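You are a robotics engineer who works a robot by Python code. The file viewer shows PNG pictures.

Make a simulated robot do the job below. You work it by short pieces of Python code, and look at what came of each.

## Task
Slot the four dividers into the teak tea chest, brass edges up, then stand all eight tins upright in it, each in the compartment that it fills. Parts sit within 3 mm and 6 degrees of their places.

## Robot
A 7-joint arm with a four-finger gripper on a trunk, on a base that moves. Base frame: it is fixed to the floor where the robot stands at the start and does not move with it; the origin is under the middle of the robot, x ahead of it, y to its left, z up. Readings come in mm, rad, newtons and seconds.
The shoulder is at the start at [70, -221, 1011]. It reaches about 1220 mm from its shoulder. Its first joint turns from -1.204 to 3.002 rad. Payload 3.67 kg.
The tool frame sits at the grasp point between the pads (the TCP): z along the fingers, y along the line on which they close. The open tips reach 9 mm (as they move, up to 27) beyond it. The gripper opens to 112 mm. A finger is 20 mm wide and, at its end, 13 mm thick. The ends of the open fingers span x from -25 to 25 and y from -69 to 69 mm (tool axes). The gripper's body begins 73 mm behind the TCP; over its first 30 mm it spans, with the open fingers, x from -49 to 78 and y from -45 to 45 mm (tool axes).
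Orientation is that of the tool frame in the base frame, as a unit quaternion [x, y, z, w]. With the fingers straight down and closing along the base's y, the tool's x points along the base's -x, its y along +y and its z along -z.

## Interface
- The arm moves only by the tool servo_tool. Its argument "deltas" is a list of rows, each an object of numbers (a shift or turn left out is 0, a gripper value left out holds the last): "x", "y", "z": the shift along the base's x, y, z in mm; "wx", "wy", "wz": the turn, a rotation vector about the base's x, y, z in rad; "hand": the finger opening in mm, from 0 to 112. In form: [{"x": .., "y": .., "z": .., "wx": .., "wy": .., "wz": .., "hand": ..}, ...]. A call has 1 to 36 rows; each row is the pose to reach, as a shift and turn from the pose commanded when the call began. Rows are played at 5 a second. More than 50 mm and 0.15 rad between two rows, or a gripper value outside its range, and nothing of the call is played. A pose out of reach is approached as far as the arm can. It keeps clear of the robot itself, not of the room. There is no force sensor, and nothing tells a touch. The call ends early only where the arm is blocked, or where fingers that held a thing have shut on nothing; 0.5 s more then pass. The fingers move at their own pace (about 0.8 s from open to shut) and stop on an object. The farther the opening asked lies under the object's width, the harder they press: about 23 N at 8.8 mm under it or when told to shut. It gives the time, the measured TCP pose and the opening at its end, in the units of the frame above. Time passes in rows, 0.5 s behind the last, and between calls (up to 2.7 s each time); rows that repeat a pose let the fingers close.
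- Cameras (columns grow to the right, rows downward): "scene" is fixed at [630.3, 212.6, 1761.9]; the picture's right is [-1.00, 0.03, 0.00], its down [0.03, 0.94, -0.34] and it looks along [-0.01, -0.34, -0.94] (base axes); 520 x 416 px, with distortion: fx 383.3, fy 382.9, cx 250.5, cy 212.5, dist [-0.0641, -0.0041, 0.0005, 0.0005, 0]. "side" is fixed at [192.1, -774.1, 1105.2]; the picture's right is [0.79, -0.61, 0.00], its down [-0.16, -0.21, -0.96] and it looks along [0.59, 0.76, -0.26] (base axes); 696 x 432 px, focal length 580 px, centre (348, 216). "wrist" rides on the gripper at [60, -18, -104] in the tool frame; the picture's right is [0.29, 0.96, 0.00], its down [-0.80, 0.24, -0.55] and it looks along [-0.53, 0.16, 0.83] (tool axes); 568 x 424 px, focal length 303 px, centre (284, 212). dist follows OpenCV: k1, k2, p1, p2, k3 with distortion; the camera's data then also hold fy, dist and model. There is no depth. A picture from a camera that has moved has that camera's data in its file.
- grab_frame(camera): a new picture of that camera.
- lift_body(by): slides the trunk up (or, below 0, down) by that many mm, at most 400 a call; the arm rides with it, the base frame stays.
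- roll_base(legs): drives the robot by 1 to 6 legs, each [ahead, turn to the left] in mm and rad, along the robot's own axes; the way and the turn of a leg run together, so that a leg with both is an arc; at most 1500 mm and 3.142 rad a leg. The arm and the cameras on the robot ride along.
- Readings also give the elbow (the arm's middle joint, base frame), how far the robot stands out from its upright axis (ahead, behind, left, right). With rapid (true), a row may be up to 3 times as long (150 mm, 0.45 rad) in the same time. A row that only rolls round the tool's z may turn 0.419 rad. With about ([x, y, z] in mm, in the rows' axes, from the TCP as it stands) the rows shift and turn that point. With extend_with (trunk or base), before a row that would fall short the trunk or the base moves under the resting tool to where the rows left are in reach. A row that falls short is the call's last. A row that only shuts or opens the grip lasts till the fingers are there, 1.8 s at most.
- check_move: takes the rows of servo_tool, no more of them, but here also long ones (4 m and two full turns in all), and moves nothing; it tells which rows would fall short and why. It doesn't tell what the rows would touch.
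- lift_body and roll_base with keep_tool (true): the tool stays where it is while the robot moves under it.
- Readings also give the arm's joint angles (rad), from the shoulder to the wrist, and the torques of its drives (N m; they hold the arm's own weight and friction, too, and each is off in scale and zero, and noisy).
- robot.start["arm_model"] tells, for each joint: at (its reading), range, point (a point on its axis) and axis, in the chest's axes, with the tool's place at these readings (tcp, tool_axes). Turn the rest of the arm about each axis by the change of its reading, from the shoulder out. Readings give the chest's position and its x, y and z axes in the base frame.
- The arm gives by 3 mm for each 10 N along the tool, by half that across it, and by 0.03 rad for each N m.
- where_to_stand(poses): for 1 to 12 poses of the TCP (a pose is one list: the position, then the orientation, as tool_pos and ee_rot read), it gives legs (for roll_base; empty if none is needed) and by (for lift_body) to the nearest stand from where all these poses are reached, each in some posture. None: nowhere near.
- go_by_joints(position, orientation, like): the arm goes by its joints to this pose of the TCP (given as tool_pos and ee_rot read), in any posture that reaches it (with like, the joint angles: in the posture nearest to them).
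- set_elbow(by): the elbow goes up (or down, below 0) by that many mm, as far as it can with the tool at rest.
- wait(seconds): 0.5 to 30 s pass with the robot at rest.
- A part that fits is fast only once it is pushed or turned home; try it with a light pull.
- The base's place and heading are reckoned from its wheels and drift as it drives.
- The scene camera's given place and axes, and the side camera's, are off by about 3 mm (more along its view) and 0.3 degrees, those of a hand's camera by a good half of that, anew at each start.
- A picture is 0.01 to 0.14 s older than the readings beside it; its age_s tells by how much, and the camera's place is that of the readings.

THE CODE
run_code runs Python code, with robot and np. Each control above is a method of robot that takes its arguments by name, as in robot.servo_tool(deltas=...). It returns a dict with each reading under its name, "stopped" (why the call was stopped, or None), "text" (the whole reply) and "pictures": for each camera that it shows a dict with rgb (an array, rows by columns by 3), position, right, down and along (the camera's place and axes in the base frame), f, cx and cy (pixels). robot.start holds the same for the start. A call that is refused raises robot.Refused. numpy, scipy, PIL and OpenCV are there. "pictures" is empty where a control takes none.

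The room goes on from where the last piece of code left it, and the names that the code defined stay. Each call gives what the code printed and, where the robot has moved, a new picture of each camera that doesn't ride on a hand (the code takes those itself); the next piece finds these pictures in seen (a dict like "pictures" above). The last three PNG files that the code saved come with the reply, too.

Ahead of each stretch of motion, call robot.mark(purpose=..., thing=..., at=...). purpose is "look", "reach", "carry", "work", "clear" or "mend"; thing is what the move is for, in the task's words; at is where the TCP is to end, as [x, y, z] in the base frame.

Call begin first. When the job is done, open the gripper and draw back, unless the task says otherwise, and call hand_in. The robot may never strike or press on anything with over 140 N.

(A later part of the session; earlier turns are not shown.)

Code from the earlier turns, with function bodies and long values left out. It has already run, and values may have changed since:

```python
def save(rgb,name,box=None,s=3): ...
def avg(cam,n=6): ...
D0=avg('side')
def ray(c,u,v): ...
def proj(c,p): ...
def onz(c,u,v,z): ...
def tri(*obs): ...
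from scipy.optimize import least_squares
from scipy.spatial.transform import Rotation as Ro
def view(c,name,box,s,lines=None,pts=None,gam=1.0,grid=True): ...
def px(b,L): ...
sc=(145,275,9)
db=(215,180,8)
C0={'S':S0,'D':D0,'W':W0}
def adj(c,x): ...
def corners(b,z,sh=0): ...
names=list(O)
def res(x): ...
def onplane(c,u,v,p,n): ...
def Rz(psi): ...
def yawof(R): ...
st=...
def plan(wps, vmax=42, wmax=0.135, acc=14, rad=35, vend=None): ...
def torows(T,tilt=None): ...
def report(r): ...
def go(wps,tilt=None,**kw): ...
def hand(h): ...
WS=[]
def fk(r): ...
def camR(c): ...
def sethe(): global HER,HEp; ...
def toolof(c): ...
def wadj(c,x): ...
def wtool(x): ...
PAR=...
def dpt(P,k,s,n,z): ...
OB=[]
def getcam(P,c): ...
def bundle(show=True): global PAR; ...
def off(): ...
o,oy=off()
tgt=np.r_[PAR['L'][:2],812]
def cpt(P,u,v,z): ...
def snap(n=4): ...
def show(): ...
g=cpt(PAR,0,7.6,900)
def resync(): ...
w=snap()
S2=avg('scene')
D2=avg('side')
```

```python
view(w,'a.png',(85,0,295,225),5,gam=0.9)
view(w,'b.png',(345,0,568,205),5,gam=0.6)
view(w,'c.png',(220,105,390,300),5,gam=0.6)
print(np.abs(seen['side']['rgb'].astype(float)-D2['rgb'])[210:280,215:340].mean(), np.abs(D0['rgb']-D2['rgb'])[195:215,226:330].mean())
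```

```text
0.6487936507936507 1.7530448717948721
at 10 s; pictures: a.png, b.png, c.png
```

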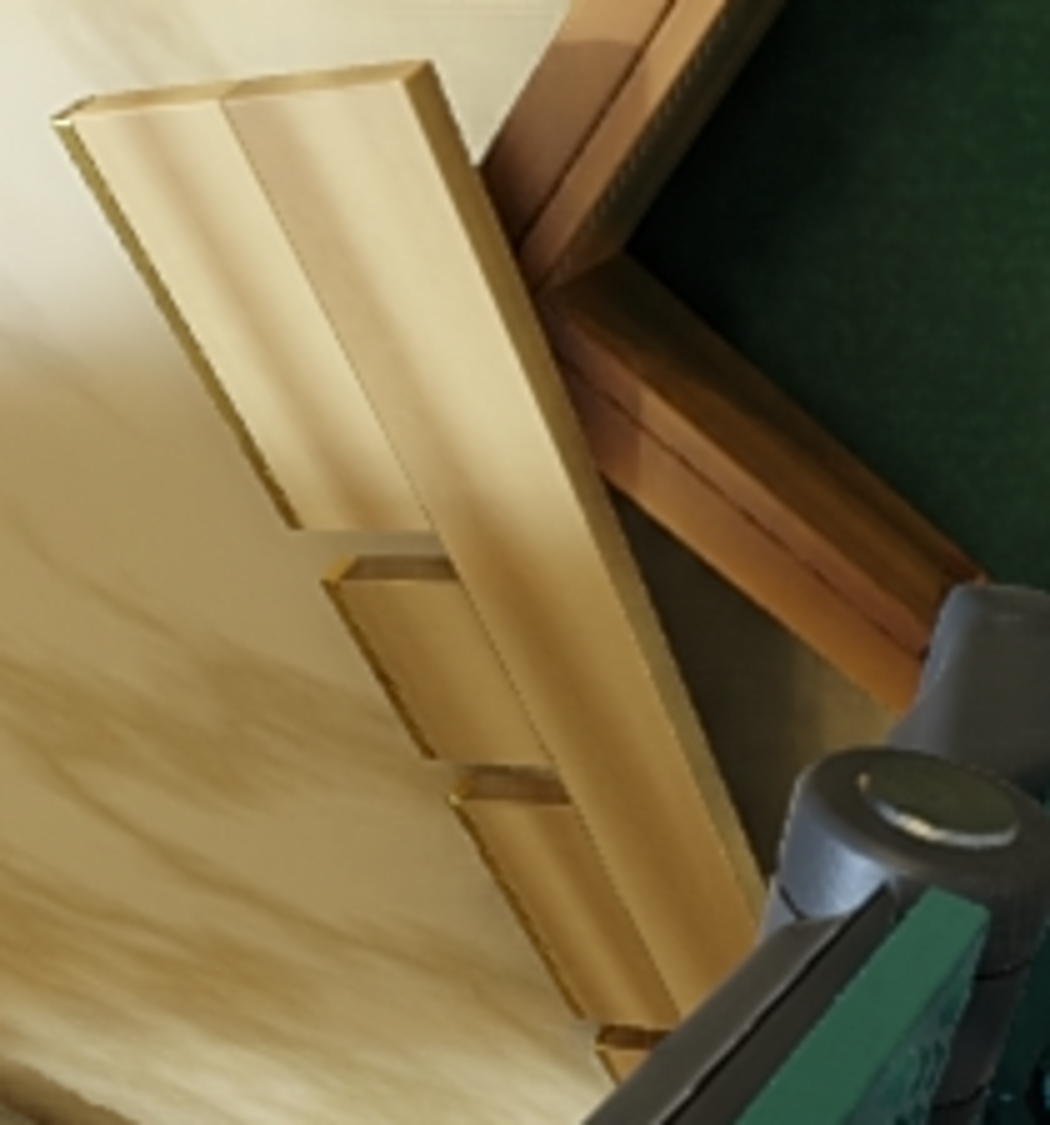

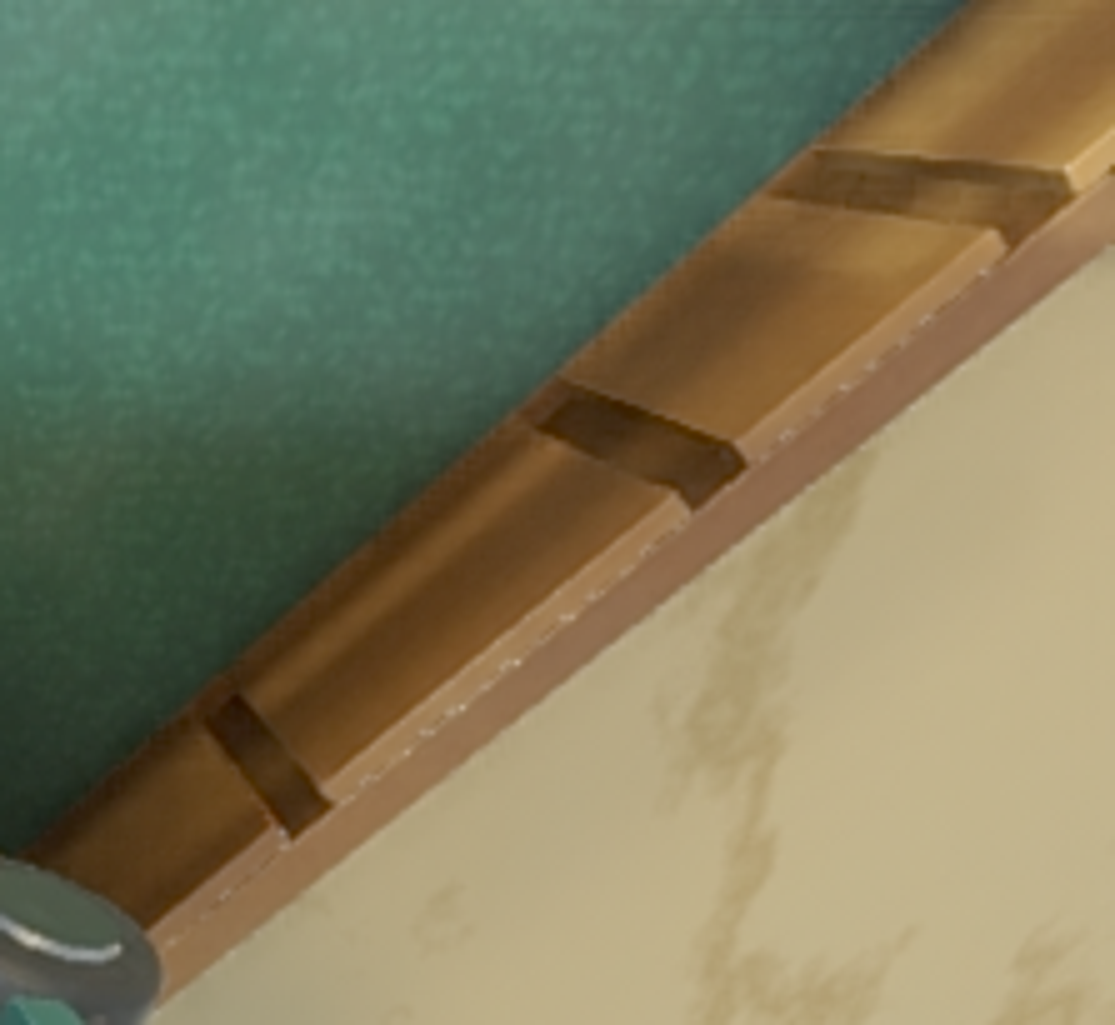

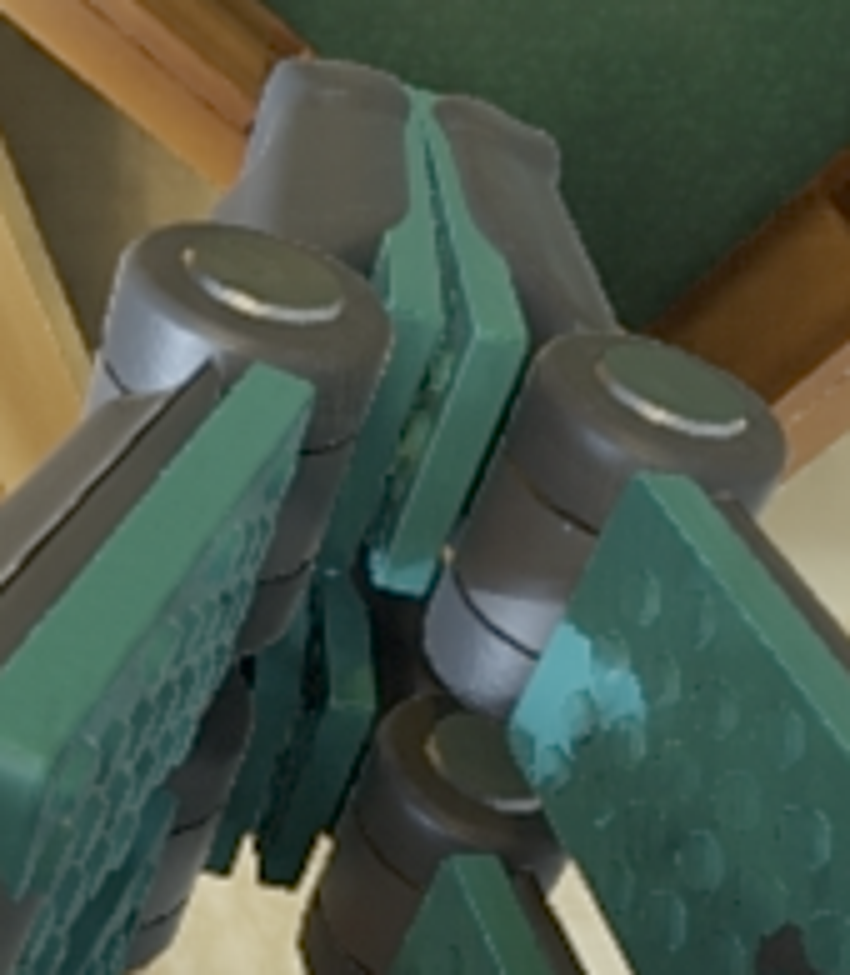

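```python
PAR['F']=np.r_[630,45,800,0,0,0.]  # fallen divider: brass-edge midpoint, rotvec
es=np.array([.55,-.75,-.35]);es/=np.linalg.norm(es);eh=np.cross(es,[0,0,1]);eh/=np.linalg.norm(eh);en=np.cross(eh,es)
F0=np.array([es,en,eh]).T; print(F0,np.linalg.det(F0))
def FR(P): return Ro.from_rotvec(P['F'][3:]).as_matrix()@F0
def fpt(P,s,n,h): return P['F'][:3]+FR(P)@np.array([s,n*P['dv'][1]/2,-h*P['H'][0]])
PAR['H']=np.array([44.])
def add(c,b,uv,fn,sg=0.5,nm=''): OB.append((c,fn,np.array(px(b,[uv])[0]),sg,nm))
b=(85,0,5)
for uv,(s_,n_,h_) in [((52,122),(-1,1,0)),((401,78),(-1,1,1)),((430,60),(-1,-1,1))]: add(4,b,uv,lambda P,a=s_,n=n_,h=h_:fpt(P,a*P['dv'][2]/2,n,h),nm='F')
for i,uv in enumerate([(287,528),(320,582),(424,758),(447,799),(575,1016),(594,1044)]): add(4,b,uv,lambda P,i=i:fpt(P,P['nl'][i//2]+(i%2-.5)*P['dv'][4],1,0),nm='Fn')
for c,b_,L in [('D',(210,130,7),[((90,700),(-1,1,0)),((192,603),(-1,1,1)),((880,885),(1,1,1)),((808,1000),(1,1,0)),((803,1016),(1,-1,0)),((83,716),(-1,-1,0))]),('S',(150,240,7),[((777,450),(-1,1,0)),((674,502),(-1,1,1))])]:
    for uv,(s_,n_,h_) in L: add(c,b_,uv,lambda P,a=s_,n=n_,h=h_:fpt(P,a*P['dv'][2]/2,n,h),0.6,'F')
PAR['ci']=np.array([94,71,4,9.5,772.]) # Ui,Vi,groove depth,groove width,floor z
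PAR['gu']=np.array([-52.2,6.5,44.7,8.])
b=(345,0,5)
for i,uv in enumerate([(292,838),(332,805),(695,511),(748,468),(1009,250),(1075,195)]): add(4,b,uv,lambda P,i=i:cpt(P,P['gu'][i//2]+(i%2-.5)*P['ci'][3],-P['ci'][1]-P['ci'][2],P['zc'][0]),nm='gb')
for i,uv in enumerate([(277,820),(317,787),(676,488),(729,443),(993,229),(1063,170)]): add(4,b,uv,lambda P,i=i:cpt(P,P['gu'][i//2]+(i%2-.5)*P['ci'][3],-P['ci'][1],P['zc'][0]),0.7,'gf')
for i,uv in [(4,(757,193)),(5,(812,150)),(3,(556,378))]: add(4,b,uv,lambda P,i=i:cpt(P,P['gu'][i//2]+(i%2-.5)*P['ci'][3],-P['ci'][1],P['ci'][4]),0.8,'gfl')
def wall(P,ax,sg,kind):
    i=0 if ax=='u' else 1
    d=sg*{'out':P['chest'][3+i]/2,'seam':P['ci'][i]+P['ci'][2],'in':P['ci'][i],'floor':P['ci'][i]}[kind]; z=P['ci'][4] if kind=='floor' else P['zc'][0]
    return np.array([cpt(P,d,t,z) if ax=='u' else cpt(P,t,d,z) for t in(-20,20)])
for b,L in [((345,0,5),[('v',-1,'out',[(160,1005),(1115,243)]),('v',-1,'floor',[(20,857),(965,0)])]),((85,0,5),[('v',1,'out',[(570,0),(480,165)]),('v',1,'seam',[(672,0),(520,247)]),('v',1,'in',[(728,0),(545,291)]),('v',1,'floor',[(785,0),(625,252)]),('u',-1,'seam',[(568,362),(925,655)]),('u',-1,'out',[(607,482),(897,714)]),('u',-1,'floor',[(985,578),(625,252)])])]:
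    for ax,sg,kind,U in L:
        for uv in U: add(4,b,uv,lambda P,ax=ax,sg=sg,kind=kind:wall(P,ax,sg,kind),0.6,ax+str(sg)+kind)
for uv,sg in [((641,196),-1),((404,917),1)]: add('S',sc,uv,lambda P,sg=sg:cpt(P,sg*(P['ci'][0]+2),P['gu'][3],P['zc'][0]),0.5,'ge')
for sg,L in [(-1,[(312,266),(234,479),(184,625)]),(1,[(820,427),(753,650),(708,797)])]:
    for i,uv in enumerate(L): add('S',sc,uv,lambda P,sg=sg,i=i:cpt(P,P['gu'][i],sg*(P['ci'][1]+2),P['zc'][0]),0.5,'gS')
add('D',db,(387,160),lambda P:cpt(P,P['ci'][0],P['gu'][3],P['zc'][0]),0.4,'geD')
sethe(); print(HEp)
# per-view pose noise
def getcam(P,c):
    if c in('S','D'): return adj(C0[c],P[c])
    if c=='T': return wtool(P['W'])
    cc=wadj({k:v for k,v in WS[c].items() if k!='rgb'},P['W']); cc['rgb']=WS[c]['rgb']
    return adj(cc,P['v%d'%c]) if 'v%d'%c in P else cc
def bundle(keys=None,free=None):
    global PAR
    cs={o[0] for o in OB}
    for c in cs:
        if isinstance(c,int): PAR.setdefault('v%d'%c,np.zeros(6))
    ks=free or list(PAR); sz=np.cumsum([0]+[len(PAR[k]) for k in ks])
    un=lambda x:{**PAR,**{k:x[sz[i]:sz[i+1]] for i,k in enumerate(ks)}}
    def rs(P):
        C={c:getcam(P,c) for c in cs}; out=[]
        for c,fn,uv,sg,nm in OB:
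            q=proj(C[c],fn(P))
            if q.ndim==1: out.append((q-uv)/sg)
            else:
                e=q[1]-q[0]; e=e/np.linalg.norm(e); dd=np.array(uv)-q[0]; out.append(np.array([(e[0]*dd[1]-e[1]*dd[0])/sg]))
        return out
    def f(x):
        P=un(x); out=rs(P)
        for k,s in zip('SDW',[1,1,.55]): out+= [P[k][:3]/(2.5*s),P[k][3:]/(0.004*s)]
        for k in P:
            if k[0]=='v': out+=[P[k][:3]/0.7,P[k][3:]/0.0015]
        out.append(P['tip'][3:]-25)
        return np.concatenate(out)
    sol=least_squares(f,np.concatenate([PAR[k] for k in ks]),loss='soft_l1',x_scale='jac',max_nfev=14)
    PAR=un(sol.x); sd=un(np.sqrt(np.abs(np.diag(np.linalg.pinv(sol.jac.T@sol.jac)))))
    print('rms',np.std(sol.fun),[(o[4],o[0],np.round(e,1)) for o,e in zip(OB,rs(PAR)) if np.abs(e).max()>2.5])
    for k in keys or ks:
        m=np.ones(len(PAR[k]))
        if k in('S','D','W','F') or k[0]=='v': m[3:]=57.296
        elif k in names or k in('s1','s2','s3','L'): m[2]=57.296
        print(k,PAR[k]*m,'+-',sd[k]*m)
FO=[o for o in OB if o[4][0]=='F']; CC={c:getcam(PAR,c) for c in(4,'S','D')}
PAR['F']=least_squares(lambda x:np.concatenate([proj(CC[o[0]],o[1]({**PAR,'F':x}))-o[2] for o in FO]),PAR['F']).x
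import time;t0=time.time();bundle();print(time.time()-t0)
print(FR(PAR).T)
for a in(-1,1):
    for h in(0,1): print(a,h,fpt(PAR,a*97,-1,h))
cc=cpt(PAR,-PAR['chest'][3]/2,PAR['chest'][4]/2,PAR['zc'][0]); print(cc,FR(PAR).T@(cc-PAR['F'][:3]))
S1=getcam(PAR,'S');D1=getcam(PAR,'D')
print('table edge',[onz(S1,*uv,763.5) for uv in[(332,139),(297,290),(266,412)]],'tray',[onz(S1,*uv,776) for uv in[(287,236),(311,136),(136,197),(173,103)]])
```

```text
[[ 0.55  0.21 -0.81]
 [-0.75 -0.28 -0.59]
 [-0.35  0.94  0.  ]] 1.0000000000000002
[  59.18  -17.62 -104.2 ]
rms 0.6874123846094038 [('yellow', 0, array([-0.6, -4.2])), ('Ln', 1, array([-3.3,  0.1]))]
S [-1.07  1.12  1.17  0.16  0.06  0.07] +- [2.08 2.08 1.96 0.12 0.12 0.09]
D [ 0.22 -2.11 -0.55  0.01  0.04  0.19] +- [1.39 1.55 1.45 0.07 0.06 0.09]
W [ 1.   -1.68  0.15  0.04  0.03 -0.01] +- [0.44 0.32 1.19 0.09 0.09 0.09]
zt [836.35 766.28   0.8 ] +- [1.4  1.49 0.32]
zc [817.4  762.62] +- [1.51 1.63]
dv [810.41   5.67 193.81 148.25   7.61] +- [1.42 0.15 0.63 0.54 0.16]
nl [-45.07  -7.35  51.45] +- [0.36 0.31 0.39]
ns [ -8.26 789.56] +- [0.44 1.63]
tip [ 6.78 24.18  0.35 25.  ] +- [1.45 1.75 0.33 1.  ]
orange [ 776.52 -440.11   66.94   57.09   50.03] +- [0.92 0.8  0.42 0.53 0.51]
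green [ 718.78 -406.44  104.68   57.54   28.81] +- [0.83 0.74 0.47 0.41 0.58]
blue [ 781.71 -322.8    27.58   73.     42.37] +- [0.86 0.73 0.37 0.66 0.49]
red [ 672.51 -340.74   70.04   56.8    42.89] +- [0.75 0.67 0.34 0.47 0.38]
pink [ 866.82 -238.5   142.68   73.12   29.62] +- [0.98 0.81 0.6  0.61 0.88]
white [ 786.53 -229.54   77.37   72.94   36.06] +- [0.85 0.73 0.48 0.81 0.57]
yellow [ 478.53 -358.99  163.46   56.99   36.15] +- [0.75 0.74 0.48 0.45 0.51]
black [ 570.58 -310.51   21.21   72.95   49.72] +- [0.7  0.66 0.27 0.45 0.37]
chest [745.59 175.59  71.3  211.12 164.32] +- [0.9  0.87 0.13 0.97 0.59]
s1 [ 606.69 -246.71  -17.73] +- [0.71 0.68 0.25]
s2 [ 617.97 -210.86  -17.63] +- [0.73 0.62 0.19]
s3 [ 629.68 -174.22  -17.07] +- [0.85 0.62 0.26]
L [ 641.06 -138.5   -17.5 ] +- [0.75 0.6  0.16]
F [649.89  29.56 791.37   6.73 -17.3   -8.9 ] +- [0.84 0.75 1.5  0.48 0.73 0.35]
H [44.76] +- [0.62]
ci [ 93.63  70.43   3.96   6.92 772.94] +- [0.54 0.29 0.2  0.18 1.72]
gu [-51.89   6.76  44.27   7.69] +- [0.49 0.48 0.55 0.72]
v0 [-0.35  0.28 -0.4  -0.    0.07  0.02] +- [0.66 0.69 0.67 0.07 0.09 0.07]
v1 [-0.11  0.07  0.22  0.01 -0.01 -0.  ] +- [0.56 0.55 0.6  0.08 0.08 0.08]
v4 [ 0.64 -0.31  0.1  -0.03 -0.01  0.  ] +- [0.78 0.69 0.59 0.09 0.08 0.08]
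7.553702354431152
[[ 0.53 -0.8  -0.28]
 [-0.13 -0.4   0.91]
 [-0.84 -0.44 -0.31]]
-1 0 [599.07 108.5  815.92]
-1 1 [636.66 128.36 829.91]
1 0 [701.44 -47.11 761.67]
1 1 [739.04 -27.25 775.67]
[633.91 101.95 817.4 ] [-73.78  -3.28 -26.83]
table edge [array([ 365.47, -376.48,  763.5 ]), array([503.02,  68.46, 763.5 ]), array([595.73, 355.  , 763.5 ])] tray [array([521.34, -74.46, 776.  ]), array([ 430.32, -380.85,  776.  ]), array([ 935.93, -200.29,  776.  ]), array([ 845.3 , -511.41,  776.  ])]
at 10 s; pictures: none, as the robot has not moved
```

```python
robot.mark(purpose='mend',thing='long divider',at=[float(v) for v in st['p']])
r=robot.wait(seconds=0.5); report(r)
w=snap(); show()
view(w,'a.png',(0,0,568,424),2,gam=0.8)
print(np.abs(WS[-1]['rgb']-WS[-2]['rgb'])[0:200,90:240].mean())
```

```text
t 10.9 pos [711.6  92.1 903.7] err [-0.3 -0.4  0.2] yaw -83.84 roterr(deg) [-0.17  0.15 -0.  ] w 0.1 stopped None
   q [2.492, -0.091, 0.548, 1.672, -0.333, -0.89, 2.176] tau [36.85, 10.94, 5.04, -14.02, -0.24, -0.07, 0.22] base [-2.0, -0.2, 0.0] [-0.1, 0.5, 1009.4]
  view 5 cmd [711.9  92.5 903.5] -83.84 cam-cmd [0.86 0.87 0.78] yaw -83.85 tilt [-0.16 -0.15] | fk-cmd [0.63 1.31 0.36] yaw -83.84
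6.693577777777778
at 11 s; pictures: scene, side, a.png
```

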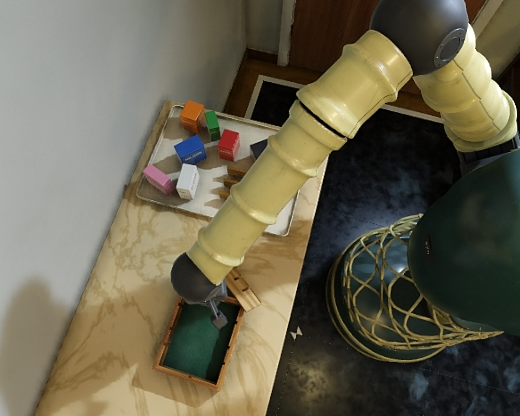

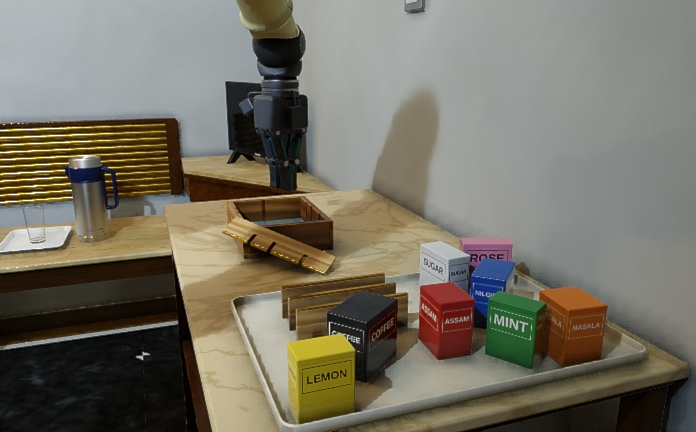

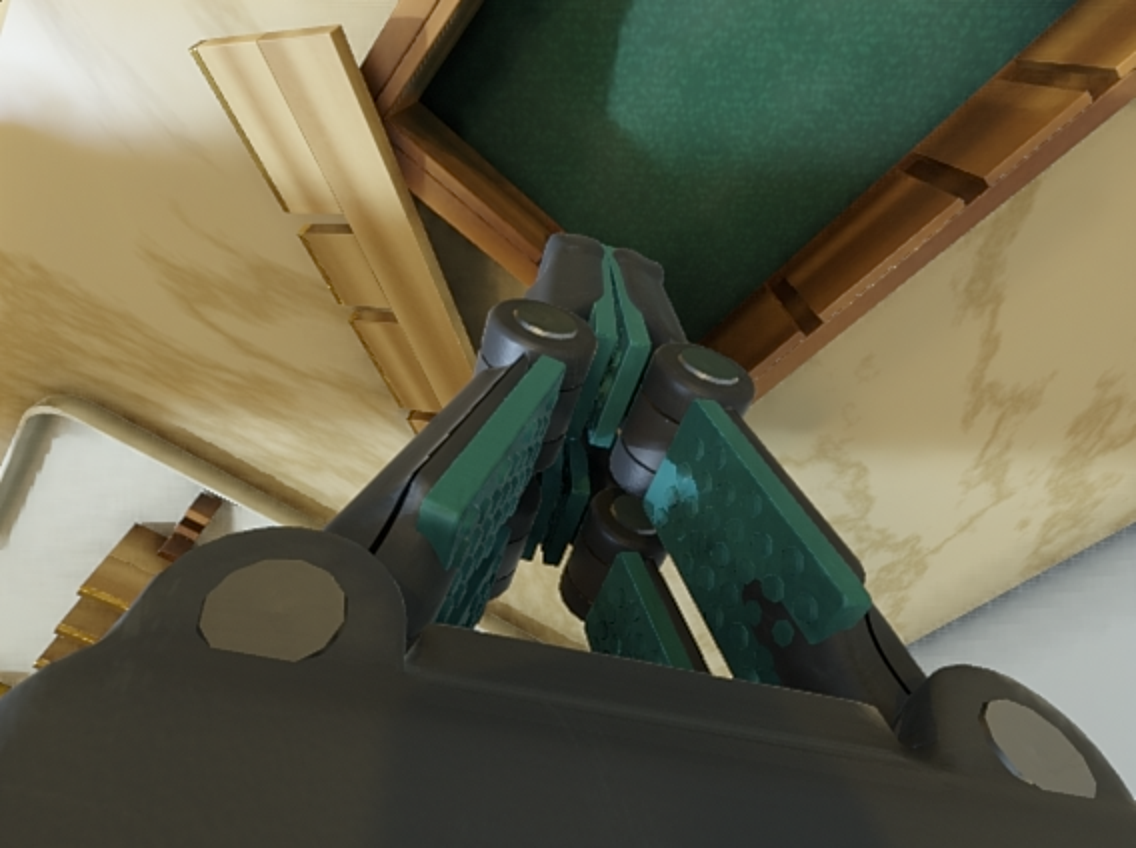

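```python
def plan6(wps,vmax=38,wmax=0.125,acc=12,rad=35,vend=None):
    Q=[np.r_[st['p'],0,0,0,st['h']]]
    for p,R,h in wps: Q.append(np.r_[p,Q[-1][3:6] if R is None else (R*st['R'].inv()).as_rotvec(),Q[-1][6] if h is None else h])
    Q=np.array(Q); k=vmax/wmax
    dist=lambda a,b:max(np.linalg.norm((a-b)[:3]),np.linalg.norm((a-b)[3:6])*k,1e-6)
    pts=[Q[0]]
    for i in range(1,len(Q)-1):
        d0,d1=dist(Q[i-1],Q[i]),dist(Q[i],Q[i+1]); rr=rad[i-1] if hasattr(rad,'__len__') else rad
        a=Q[i]+(Q[i-1]-Q[i])*min(rr/d0,.5); b=Q[i]+(Q[i+1]-Q[i])*min(rr/d1,.5)
        for t in np.linspace(0,1,15): pts.append((1-t)**2*a+2*t*(1-t)*Q[i]+t*t*b)
    pts.append(Q[-1]); pts=np.array(pts)
    s=np.r_[0,np.cumsum([dist(a,b) for a,b in zip(pts[:-1],pts[1:])])]; L=s[-1]
    ss=np.linspace(0,L,2001); sm=(ss[1:]+ss[:-1])/2
    v=np.minimum(vmax,np.minimum(np.sqrt(2*acc*sm),np.sqrt(2*(vend or acc)*(L-sm))))
    t=np.r_[0,np.cumsum(np.diff(ss)/v)]; n=max(1,int(np.ceil(t[-1])))
    si=np.interp(np.arange(1,n+1)*t[-1]/n,t,ss)
    T=np.stack([np.interp(si,s,pts[:,j]) for j in range(7)],1)
    rows=[];hl=st['h']
    for q in T:
        r=dict(zip(['x','y','z','wx','wy','wz'],map(float,np.r_[q[:3]-st['p'],q[3:6]]))); hq=q[6]
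        if abs(hq-T[-1][6])<4: hq=T[-1][6]
        if abs(hq-hl)>=3.5 and (hq>12 or hq==T[-1][6]): r['hand']=float(hq); hl=hq
        rows.append(r)
    return T,rows
def go6(wps,**kw):
    T,rows=plan6(wps,**kw); r=robot.servo_tool(deltas=rows)
    R=Ro.from_rotvec(T[-1][3:6])*st['R']; y=yawof(R); y=st['psi']+(y-st['psi']+180)%360-180
    st.update(p=T[-1][:3].copy(),R=R,h=T[-1][6],psi=y,tilt=(R*Rz(y).inv()).as_rotvec())
    report(r); print('   rows',len(rows),'rot err',np.degrees((Ro.from_quat(r['ee_rot'])*R.inv()).as_rotvec()))
    if r['stopped']: print(r['text']); raise RuntimeError('stopped')
    return r
def sidegrasp(pitch=10,s=-35):
    es=FR(PAR)[:,0]; zh=np.cross([0,0,1],es); zh/=np.linalg.norm(zh); ex=-es; ey=np.cross(zh,ex)
    ez=zh*np.cos(np.radians(pitch))-ey*np.sin(np.radians(pitch)); ey=np.cross(ez,ex)
    R=Ro.from_matrix(np.array([ex,ey,ez]).T)
    piv=fpt(PAR,s,0,27/44.8)
    return piv-ez*19+ey*2,R,zh
G,RG,zh=sidegrasp(); print(G,RG.as_matrix().T,zh)
for s_ in(-60,-10):
    for h in(0,.7): print(s_,h,RG.inv().apply(fpt(PAR,s_,0,h)-G))
pts=np.array([[x,y,z] for x,y,z in [(-25,-34,25),(-27,-44,-25),(-30,-45,-73),(-49,-25,-90),(78,-40,-100),(0,-47,-222)]],float)
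print(G+RG.apply(pts))
PG=G-zh*55
Rm=Ro.from_rotvec(0.8*(RG*st['R'].inv()).as_rotvec())*st['R']
wps=[(np.r_[PG[:2]-zh[:2]*5,900],Rm,42),(PG+[0,0,35],RG,None),(PG,None,None)]
T,rows=plan6(wps); print(T)
print(robot.check_move(deltas=rows)['text'])
print(robot.check_move(deltas=plan6(wps+[(G,None,None)])[1])['text'])
```

```text
[639.55  58.28 814.65] [[-0.53  0.8   0.28]
 [ 0.3  -0.13  0.95]
 [ 0.8   0.58 -0.17]] [ 0.84  0.55 -0.  ]
-60 0 [ 25.   -15.08  -4.59]
-60 0.7 [25.    0.11 22.81]
-10 0 [-25.   -15.08  -4.59]
-10 0.7 [-25.     0.11  22.81]
[[662.57  57.35 771.34]
 [620.86  28.   769.66]
 [583.93  -2.2  775.88]
 [586.36 -30.02 792.31]
 [506.93  68.04 815.31]
 [448.9  -64.56 807.22]]
[[709.75  91.32 903.44   0.01  -0.02   0.     0.74]
 [703.8   88.06 903.27   0.04  -0.06   0.01   2.78]
 [694.05  82.71 902.99   0.08  -0.14   0.02   6.12]
 [681.48  75.81 902.63   0.14  -0.24   0.04  10.43]
 [668.75  68.83 902.27   0.2   -0.35   0.06  14.8 ]
 [656.03  61.84 901.9    0.25  -0.45   0.07  19.16]
 [643.3   54.86 901.54   0.31  -0.55   0.09  23.52]
 [630.58  47.88 901.18   0.37  -0.65   0.11  27.89]
 [617.86  40.9  900.81   0.43  -0.75   0.12  32.25]
 [605.13  33.92 900.45   0.49  -0.86   0.14  36.61]
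 [594.45  28.08 897.18   0.54  -0.96   0.16  40.36]
 [590.93  26.28 883.73   0.6   -1.06   0.17  41.95]
 [592.47  27.31 862.7    0.66  -1.16   0.19  42.  ]
 [593.56  28.02 837.55   0.69  -1.22   0.2   42.  ]
 [593.6   28.05 820.72   0.7   -1.23   0.2   42.  ]
 [593.6   28.05 814.65   0.7   -1.23   0.2   42.  ]]
would fall short: row 12 (row 12: joint 4 at its end (1 is at the shoulder); short by 6.0 mm and 0.052 rad; another posture of the arm reaches the last pose; with extend_with the robot looks for a place from which the rows are in reach)
would fall short: row 12 (row 12: joint 4 at its end (1 is at the shoulder); short by 8.0 mm and 0.07 rad; another posture of the arm reaches the last pose; with extend_with the robot looks for a place from which the rows are in reach)
at 11 s; pictures: scene, side
```

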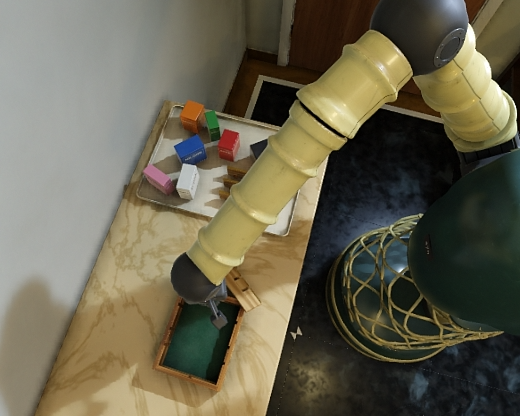

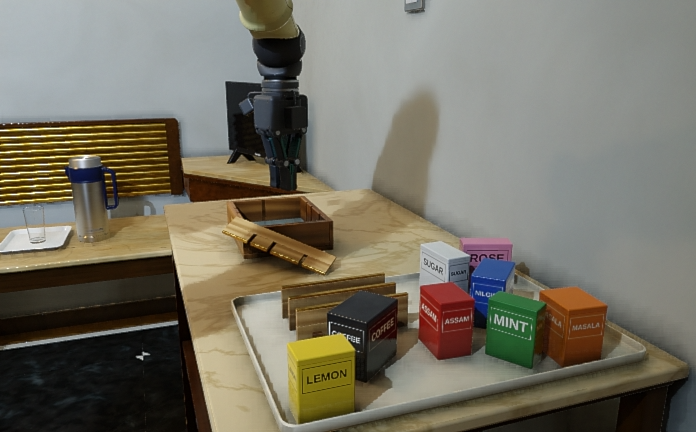

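```python
sh=np.array([70,-221,1010.])
def wd(T): return np.array([np.linalg.norm(q[:3]+(Ro.from_rotvec(q[3:6])*st['R']).apply([0,0,-222])-sh) for q in T])
print(wd(T))
for back,fr,zz in [(45,0.55,880),(40,0.5,880)]:
    PG=G-zh*back
    Rm=Ro.from_rotvec(fr*(RG*st['R'].inv()).as_rotvec())*st['R']
    wps=[(np.r_[PG[:2],zz],Rm,42),(PG,RG,None)]
    T,rows=plan6(wps); print(wd(T))
    print(robot.check_move(deltas=rows)['text'])
    print(robot.check_move(deltas=plan6(wps+[(G,None,None)],rad=[35,1])[1])['text'])
print(robot.where_to_stand(poses=[list(map(float,np.r_[p,RG.as_quat()])) for p in (G-zh*55,G,G+[0,0,70],G-zh*55+[0,0,60])])['text'])
```

```text
[717.93 699.16 668.29 628.54 588.71 549.67 511.88 475.86 442.19 411.51 386.92 376.35 380.19 391.03 397.35 399.72]
[716.91 695.22 659.52 614.11 568.82 524.5  481.73 444.79 420.87 407.25 399.63 398.55 402.39 406.72 408.64]
every row is in reach
every row is in reach
[716.72 694.49 657.92 611.4  564.99 519.57 476.79 445.05 425.78 412.5  404.95 403.72 407.24 411.31 413.12]
every row is in reach
every row is in reach
legs: []
by: 0.0
at 11 s; pictures: scene, side
```

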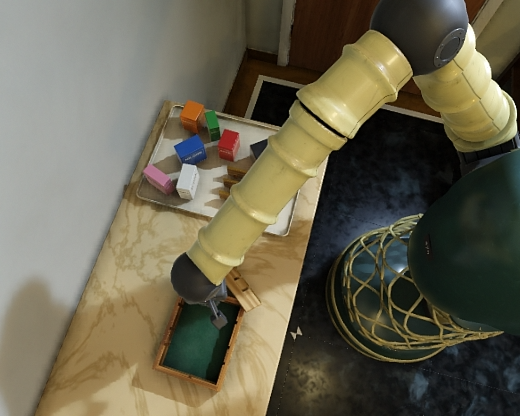

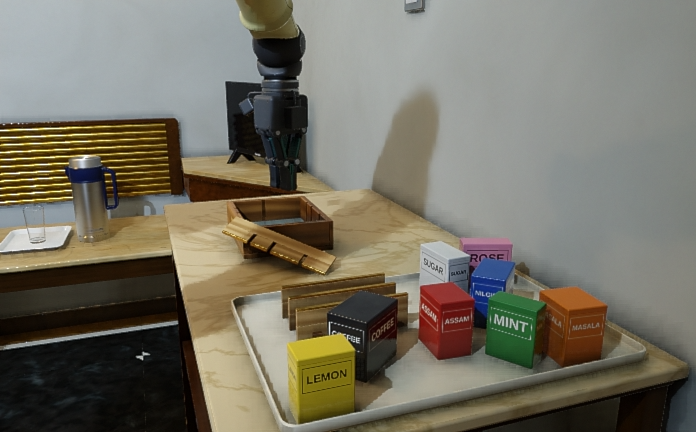

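```python
def tipz(w): return -79.5+np.sqrt(55.5**2-(w/2+12.5-27.7)**2)+49
def boxpts(x,y,z,d=4):
    g=[np.linspace(a,b,max(2,int(abs(b-a)/d)+1)) for a,b in(x,y,z)]
    return np.stack(np.meshgrid(*g),-1).reshape(-1,3)
BODY=np.vstack([boxpts((-30,30),(-45,45),(-140,-73),8),boxpts((-49,78),(-40,25),(-130,-85),8)])
def gripcloud(w,body=True):
    t=tipz(w)+1; L=[BODY] if body else []
    for sy in(-1,1):
        for xs in((5,25),(-25,-5)): L.append(boxpts(xs,(sy*w/2,sy*(w/2+13)),(t-42,t),3))
        L.append(boxpts((-27,27),(sy*(w/2+3),sy*(w/2+22)),(t-59,t-41)))
        for a in np.linspace(0,1,8):
            y=(w/2+12.5)*(1-a)+27.7*a; z=(t-50)*(1-a)-79.5*a; L.append(boxpts((-25,25),(sy*(y-9),sy*(y+9)),(z-3,z+3),8))
    return np.vstack(L)
def sdbox(P_,c,R,hs):
    q=np.abs((P_-c)@R)-hs
    return (np.linalg.norm(np.maximum(q,0),axis=1)+np.minimum(q.max(1),0)).min()
def Rzm(t): return Ro.from_rotvec([0,0,t]).as_matrix()
back=50; PG=G-zh*back
Rm=Ro.from_rotvec(0.55*(RG*st['R'].inv()).as_rotvec())*st['R']
wps=[(np.r_[PG[:2]-zh[:2]*5,885],Rm,42),(PG,RG,None)]
T,rows=plan6(wps,vend=7)
for q in T:
    Pc=q[:3]+(Ro.from_rotvec(q[3:6])*st['R']).apply(gripcloud(q[6]))
    print(q[:3],'div %.0f chest %.0f table %.0f'%(sdbox(Pc,fpt(PAR,0,0,.5),FR(PAR),[97,3,22.5]),sdbox(Pc,cpt(PAR,0,0,790),Rzm(PAR['chest'][2]),[106,82,27.5]),Pc[:,2].min()-762.6))
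Pc=G+RG.apply(gripcloud(42));print('div %.0f chest %.0f table %.0f'%(sdbox(Pc,fpt(PAR,0,0,.5),FR(PAR),[97,3,22.5]),sdbox(Pc,cpt(PAR,0,0,790),Rzm(PAR['chest'][2]),[106,82,27.5]),Pc[:,2].min()-762.6))
print(robot.check_move(deltas=rows)['text'])
```

```text
[708.74  90.78 903.01] div 66 chest 61 table 116
[699.95  85.99 901.63] div 59 chest 59 table 113
[685.52  78.13 899.37] div 49 chest 55 table 108
[667.28  68.19 896.52] div 43 chest 52 table 101
[648.92  58.19 893.65] div 44 chest 50 table 95
[630.57  48.19 890.78] div 45 chest 54 table 88
[612.21  38.19 887.91] div 48 chest 63 table 82
[598.27  30.61 882.63] div 52 chest 71 table 74
[594.39  28.56 871.84] div 47 chest 68 table 62
[595.18  29.09 858.5 ] div 37 chest 60 table 48
[595.95  29.59 845.46] div 29 chest 55 table 36
[596.6   30.02 834.52] div 24 chest 52 table 26
[597.11  30.36 825.96] div 23 chest 50 table 18
[597.48  30.6  819.8 ] div 23 chest 49 table 13
[597.7   30.74 816.03] div 23 chest 48 table 8
[597.78  30.8  814.65] div 24 chest 48 table 6
div 3 chest 3 table 6
every row is in reach
at 11 s; pictures: scene, side
```

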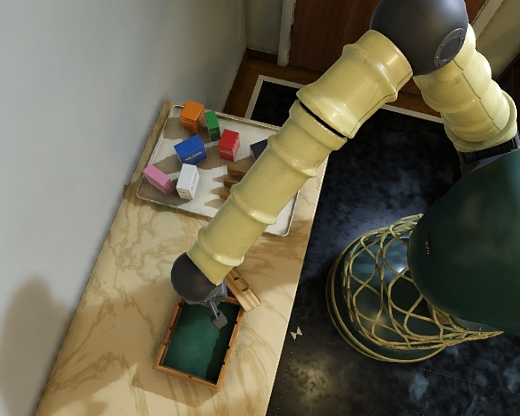

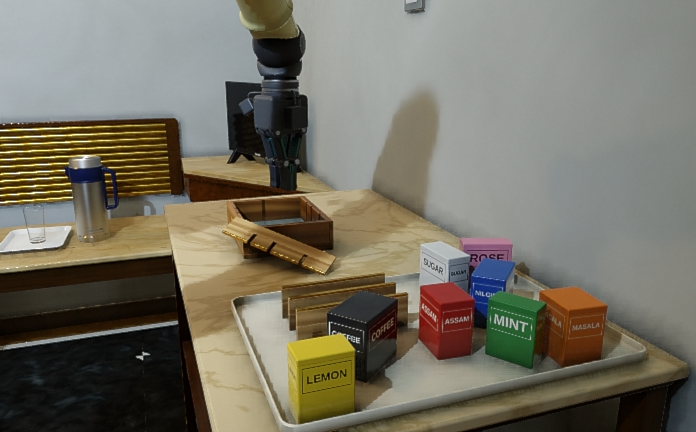

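```python
G,RG,zh=sidegrasp(10,-31); PG=G-zh*50+[0,0,4]
robot.mark(purpose='mend',thing='long divider',at=[float(v) for v in G])
go6([(np.r_[PG[:2]-zh[:2]*5,885],Rm,42),(PG,RG,None)],vend=7)
w=snap(); 
def flines(P):
    L=[]
    for n in(-1,1):
        c=[fpt(P,a*P['dv'][2]/2,n,h) for a,h in[(-1,0),(1,0),(1,1),(-1,1)]]
        L+=[(c[i],c[(i+1)%4]) for i in range(4)]
    return L
view(getcam(PAR,len(WS)-1),'a.png',(0,0,568,424),2,gam=0.8,lines=flines(PAR))
d=adj(avg('side'),PAR['D']); view(d,'b.png',(120,170,360,330),5,gam=.8,lines=flines(PAR))
```

```text
t 14.6 pos [600.7  27.5 817.3] err [ 0.81 -0.09 -0.23] yaw -56.69 roterr(deg) [ 55.15 -58.94 -11.55] w 41.9 stopped None
   q [2.314, -0.145, 0.269, 2.459, -0.319, 1.513, 1.717] tau [32.34, 5.54, 2.09, -1.11, -0.53, 1.52, 0.1] base [-2.0, -0.2, 0.0] [1.7, -0.5, 1010.0]
   rows 16 rot err [ 0.28  0.03 -0.07]
at 15 s; pictures: scene, side, a.png, b.png
```

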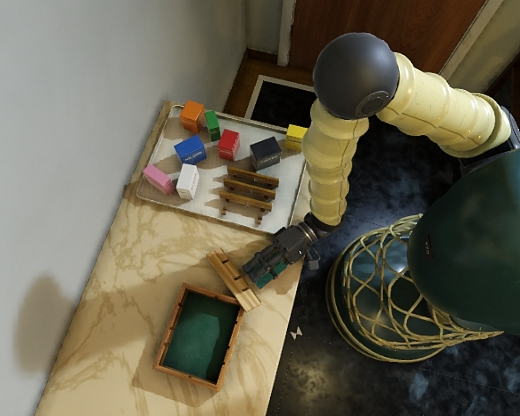

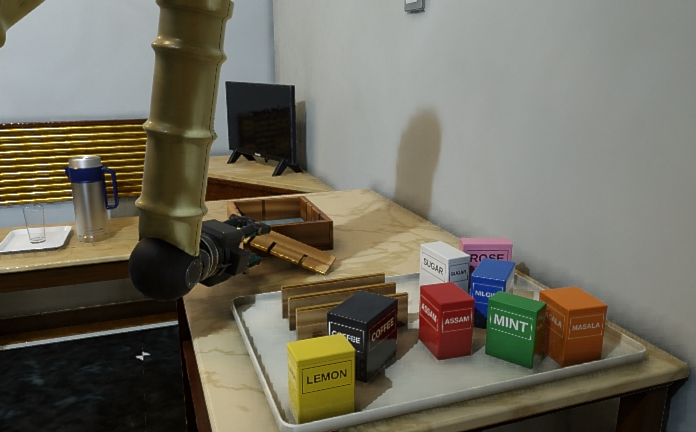

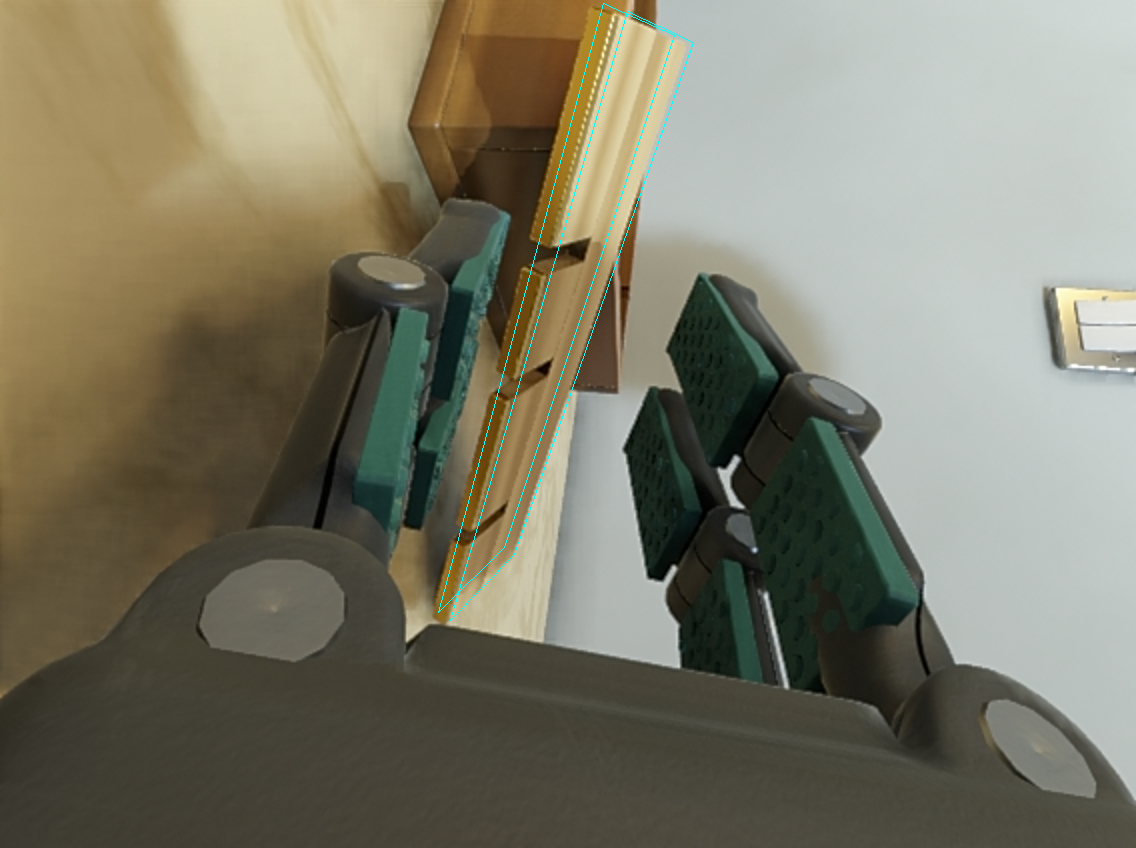

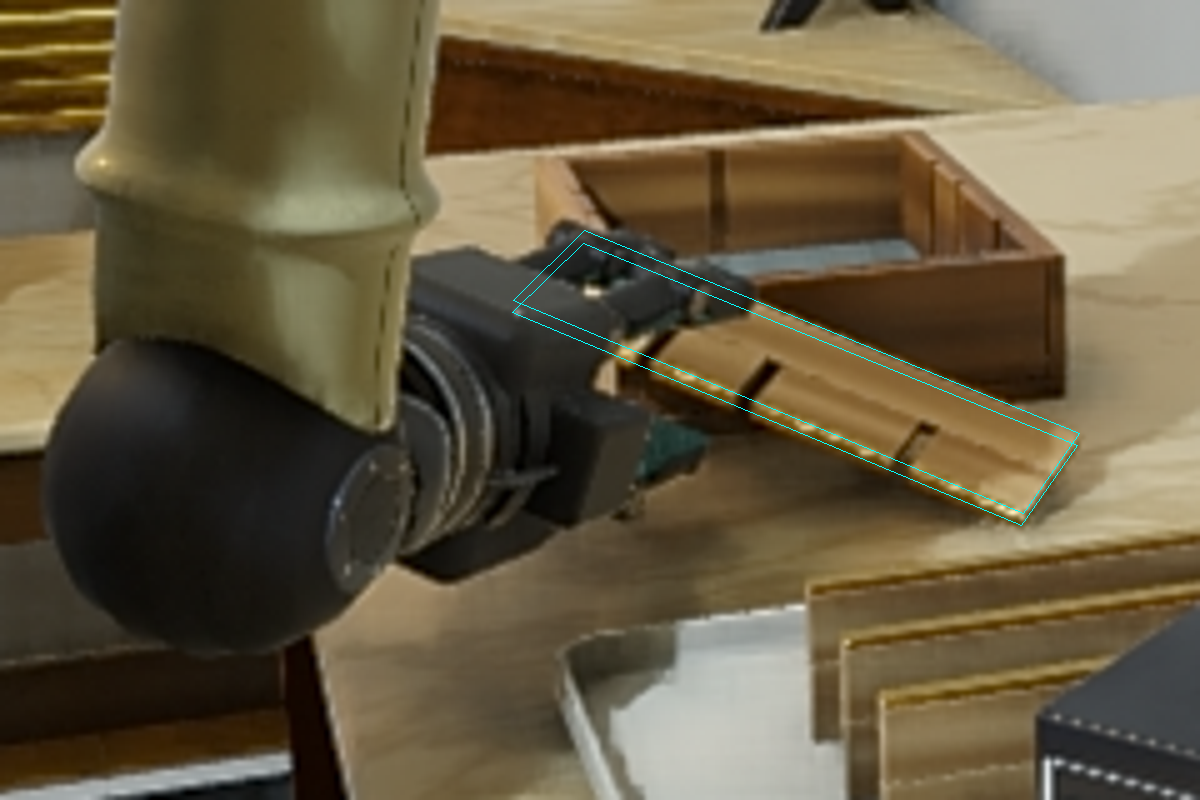

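```python
wt=wtool(PAR['W']); p,R=toolof(w); print(p-st['p'],w['fk'][0]-st['p'])
for s_,uv in [(-97,(593,8)),(-49,(531,238)),(-11,(499,370)),(47.6,(455,525)),(97,(433,618))]:
    m=R.inv().apply(fpt(PAR,s_,-1,0)-p); q=onz(wt,uv[0]/2,uv[1]/2,m[2]); print(m,q, 'at grasp',q-R.inv().apply(G-PG))
c=getcam(PAR,len(WS)-1)
print(2*proj(c,cpt(PAR,-105.5,82.1,762.6)),2*proj(c,cpt(PAR,-105.5,-82.1,817.4)),2*proj(wt,[25,-21,24]),2*proj(wt,[25,21,24]))
```

```text
[ 1.81  0.83 -0.  ] [ 1.93  0.92 -0.75]
[ 65.14 -13.36  44.73] [ 63.73 -15.06  44.73] at grasp [ 64.83 -19.88  -5.18]
[ 17.14 -13.21  44.74] [ 15.2  -15.2   44.74] at grasp [ 16.3  -20.02  -5.18]
[-20.86 -13.09  44.74] [-22.8  -14.35  44.74] at grasp [-21.7  -19.17  -5.17]
[-79.46 -12.91  44.75] [-83.84 -15.04  44.75] at grasp [-82.74 -19.86  -5.17]
[-128.86  -12.76   44.75] [-132.65  -14.02   44.75] at grasp [-131.55  -18.84   -5.16]
[414.38 121.9 ] [622.83 391.81] [510.84 214.25] [698.84 271.32]
at 15 s; pictures: none, as the robot has not moved
```

```python
G2=G-zh*1.5+[0,0,-1]
go6([(G2-zh*30,None,None),(G2,None,None)],rad=8,acc=8,vend=6)
w=snap(); view(w,'a.png',(0,0,568,424),2,gam=0.8)
r=robot.servo_tool(deltas=[dict(hand=0.),dict(hand=0.)]); st['h']=0.; report(r)
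w=snap(); view(w,'b.png',(0,0,568,424),2,gam=0.8)
```

```text
t 16.0 pos [640.9  55.3 812.8] err [0.49 1.05 0.27] yaw -56.69 roterr(deg) [ 55.15 -58.94 -11.55] w 41.9 stopped None
   q [2.309, -0.166, 0.291, 2.358, -0.291, 1.429, 1.742] tau [33.52, 6.01, 2.15, -2.97, -0.36, 1.25, 0.3] base [-2.0, -0.2, 0.0] [1.6, -0.5, 1009.8]
   rows 6 rot err [ 0.28  0.03 -0.07]
t 16.7 pos [641.5  52.5 816.1] err [ 1.09 -1.75  3.57] yaw -56.62 roterr(deg) [ 55.79 -59.34 -11.87] w 6.4 stopped None
   q [2.307, -0.161, 0.291, 2.36, -0.297, 1.442, 1.744] tau [28.17, 3.69, 2.97, -1.85, -0.89, -0.67, -0.08] base [-2.0, -0.2, 0.0] [-0.7, 0.1, 1009.5]
at 17 s; pictures: scene, side, a.png, b.png
```

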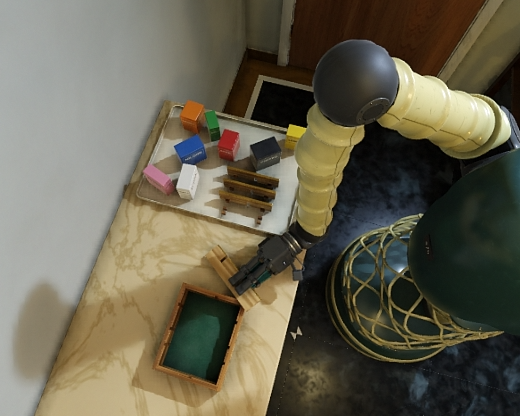

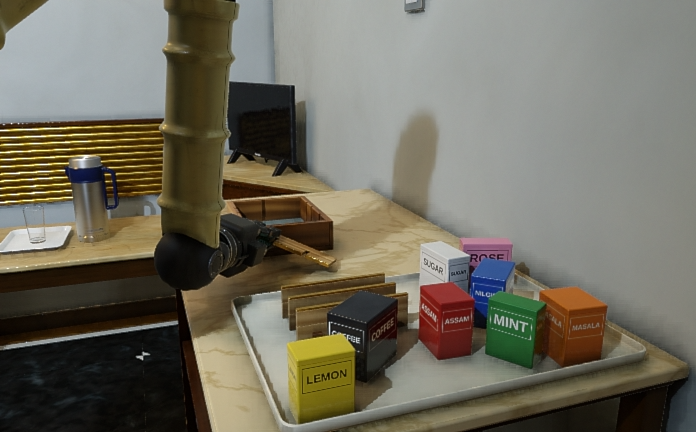

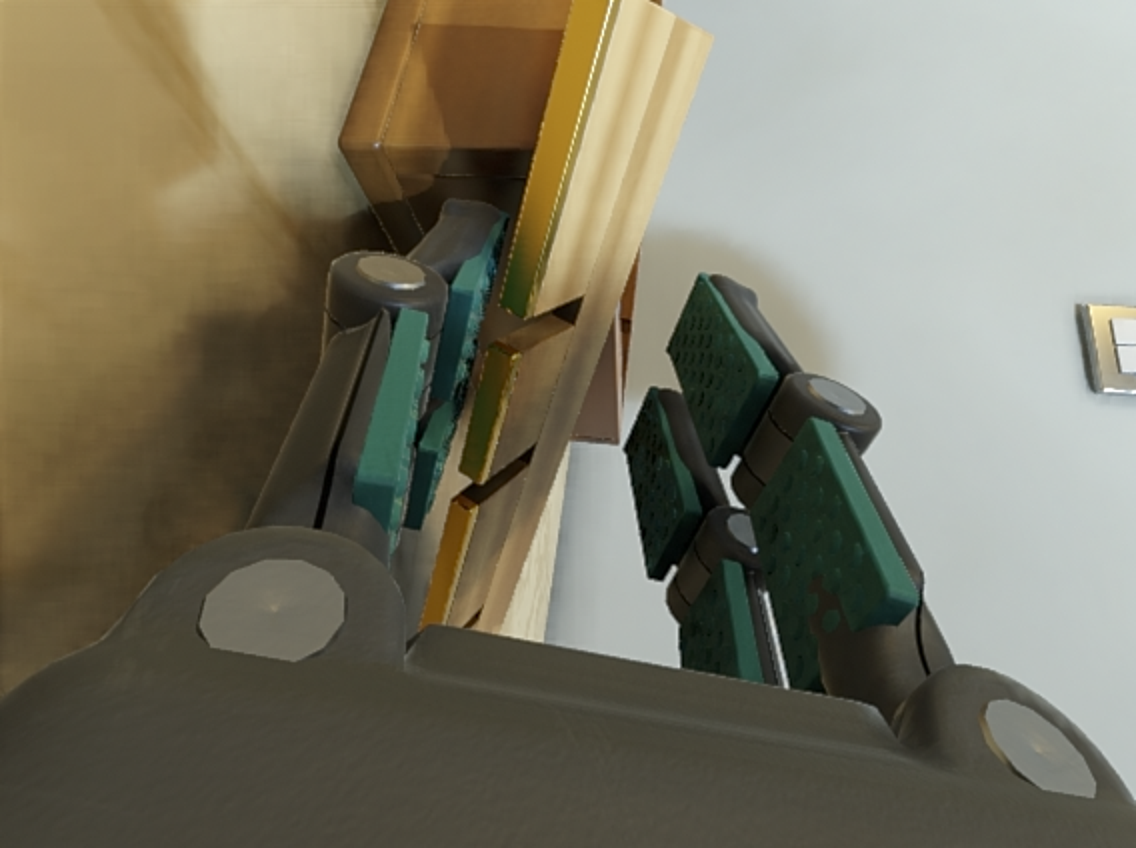

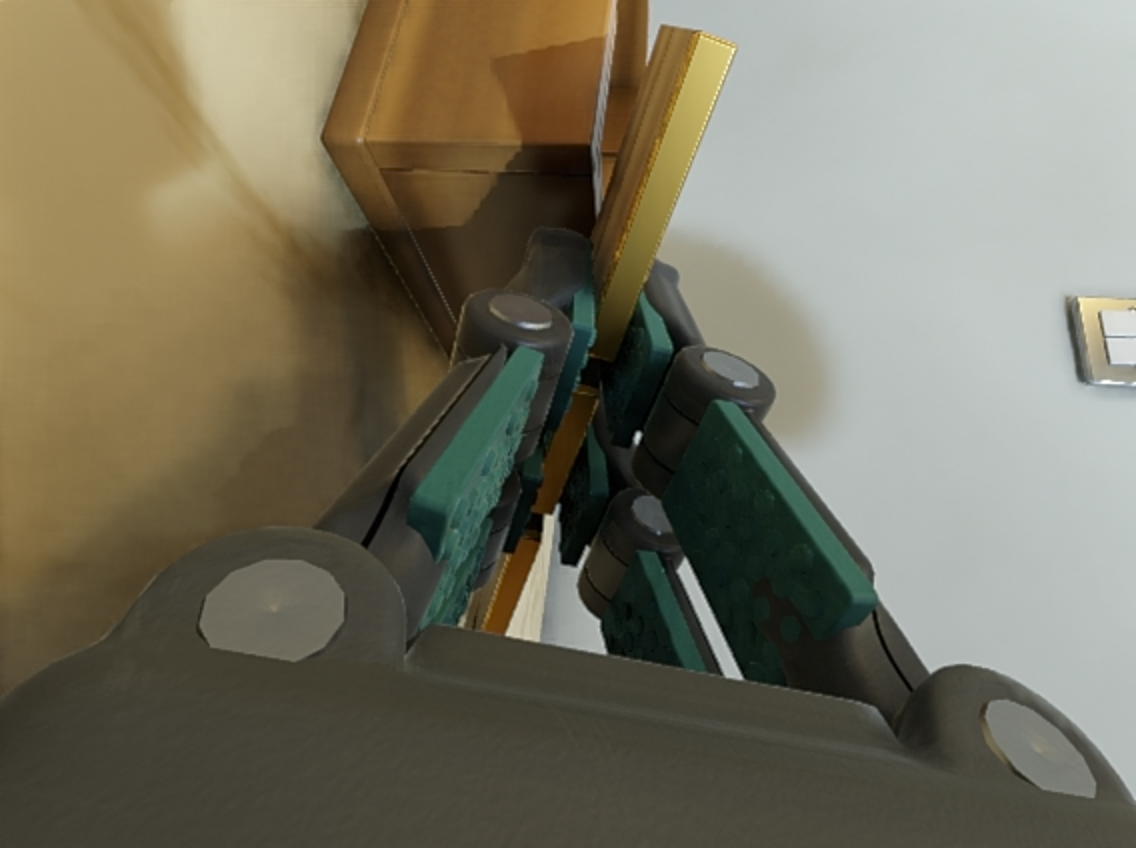

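```python
go6([(st['p']+[0,0,30],None,None)],acc=8)
w=snap(); view(w,'a.png',(0,0,568,424),2,gam=0.8)
d=adj(avg('side'),PAR['D']); view(d,'b.png',(190,170,360,300),6,gam=.8)
```

```text
t 17.9 pos [642.2  53.9 844.3] err [ 1.79 -0.35  1.77] yaw -56.65 roterr(deg) [ 55.09 -58.76 -11.49] w 6.1 stopped None
   q [2.379, -0.15, 0.304, 2.381, -0.29, 1.382, 1.759] tau [32.34, 7.4, 2.66, -3.71, -0.35, 1.62, 0.19] base [-2.0, -0.2, 0.0] [-0.5, -0.0, 1012.0]
   rows 4 rot err [0.19 0.17 0.02]
at 18 s; pictures: scene, side, a.png, b.png
```

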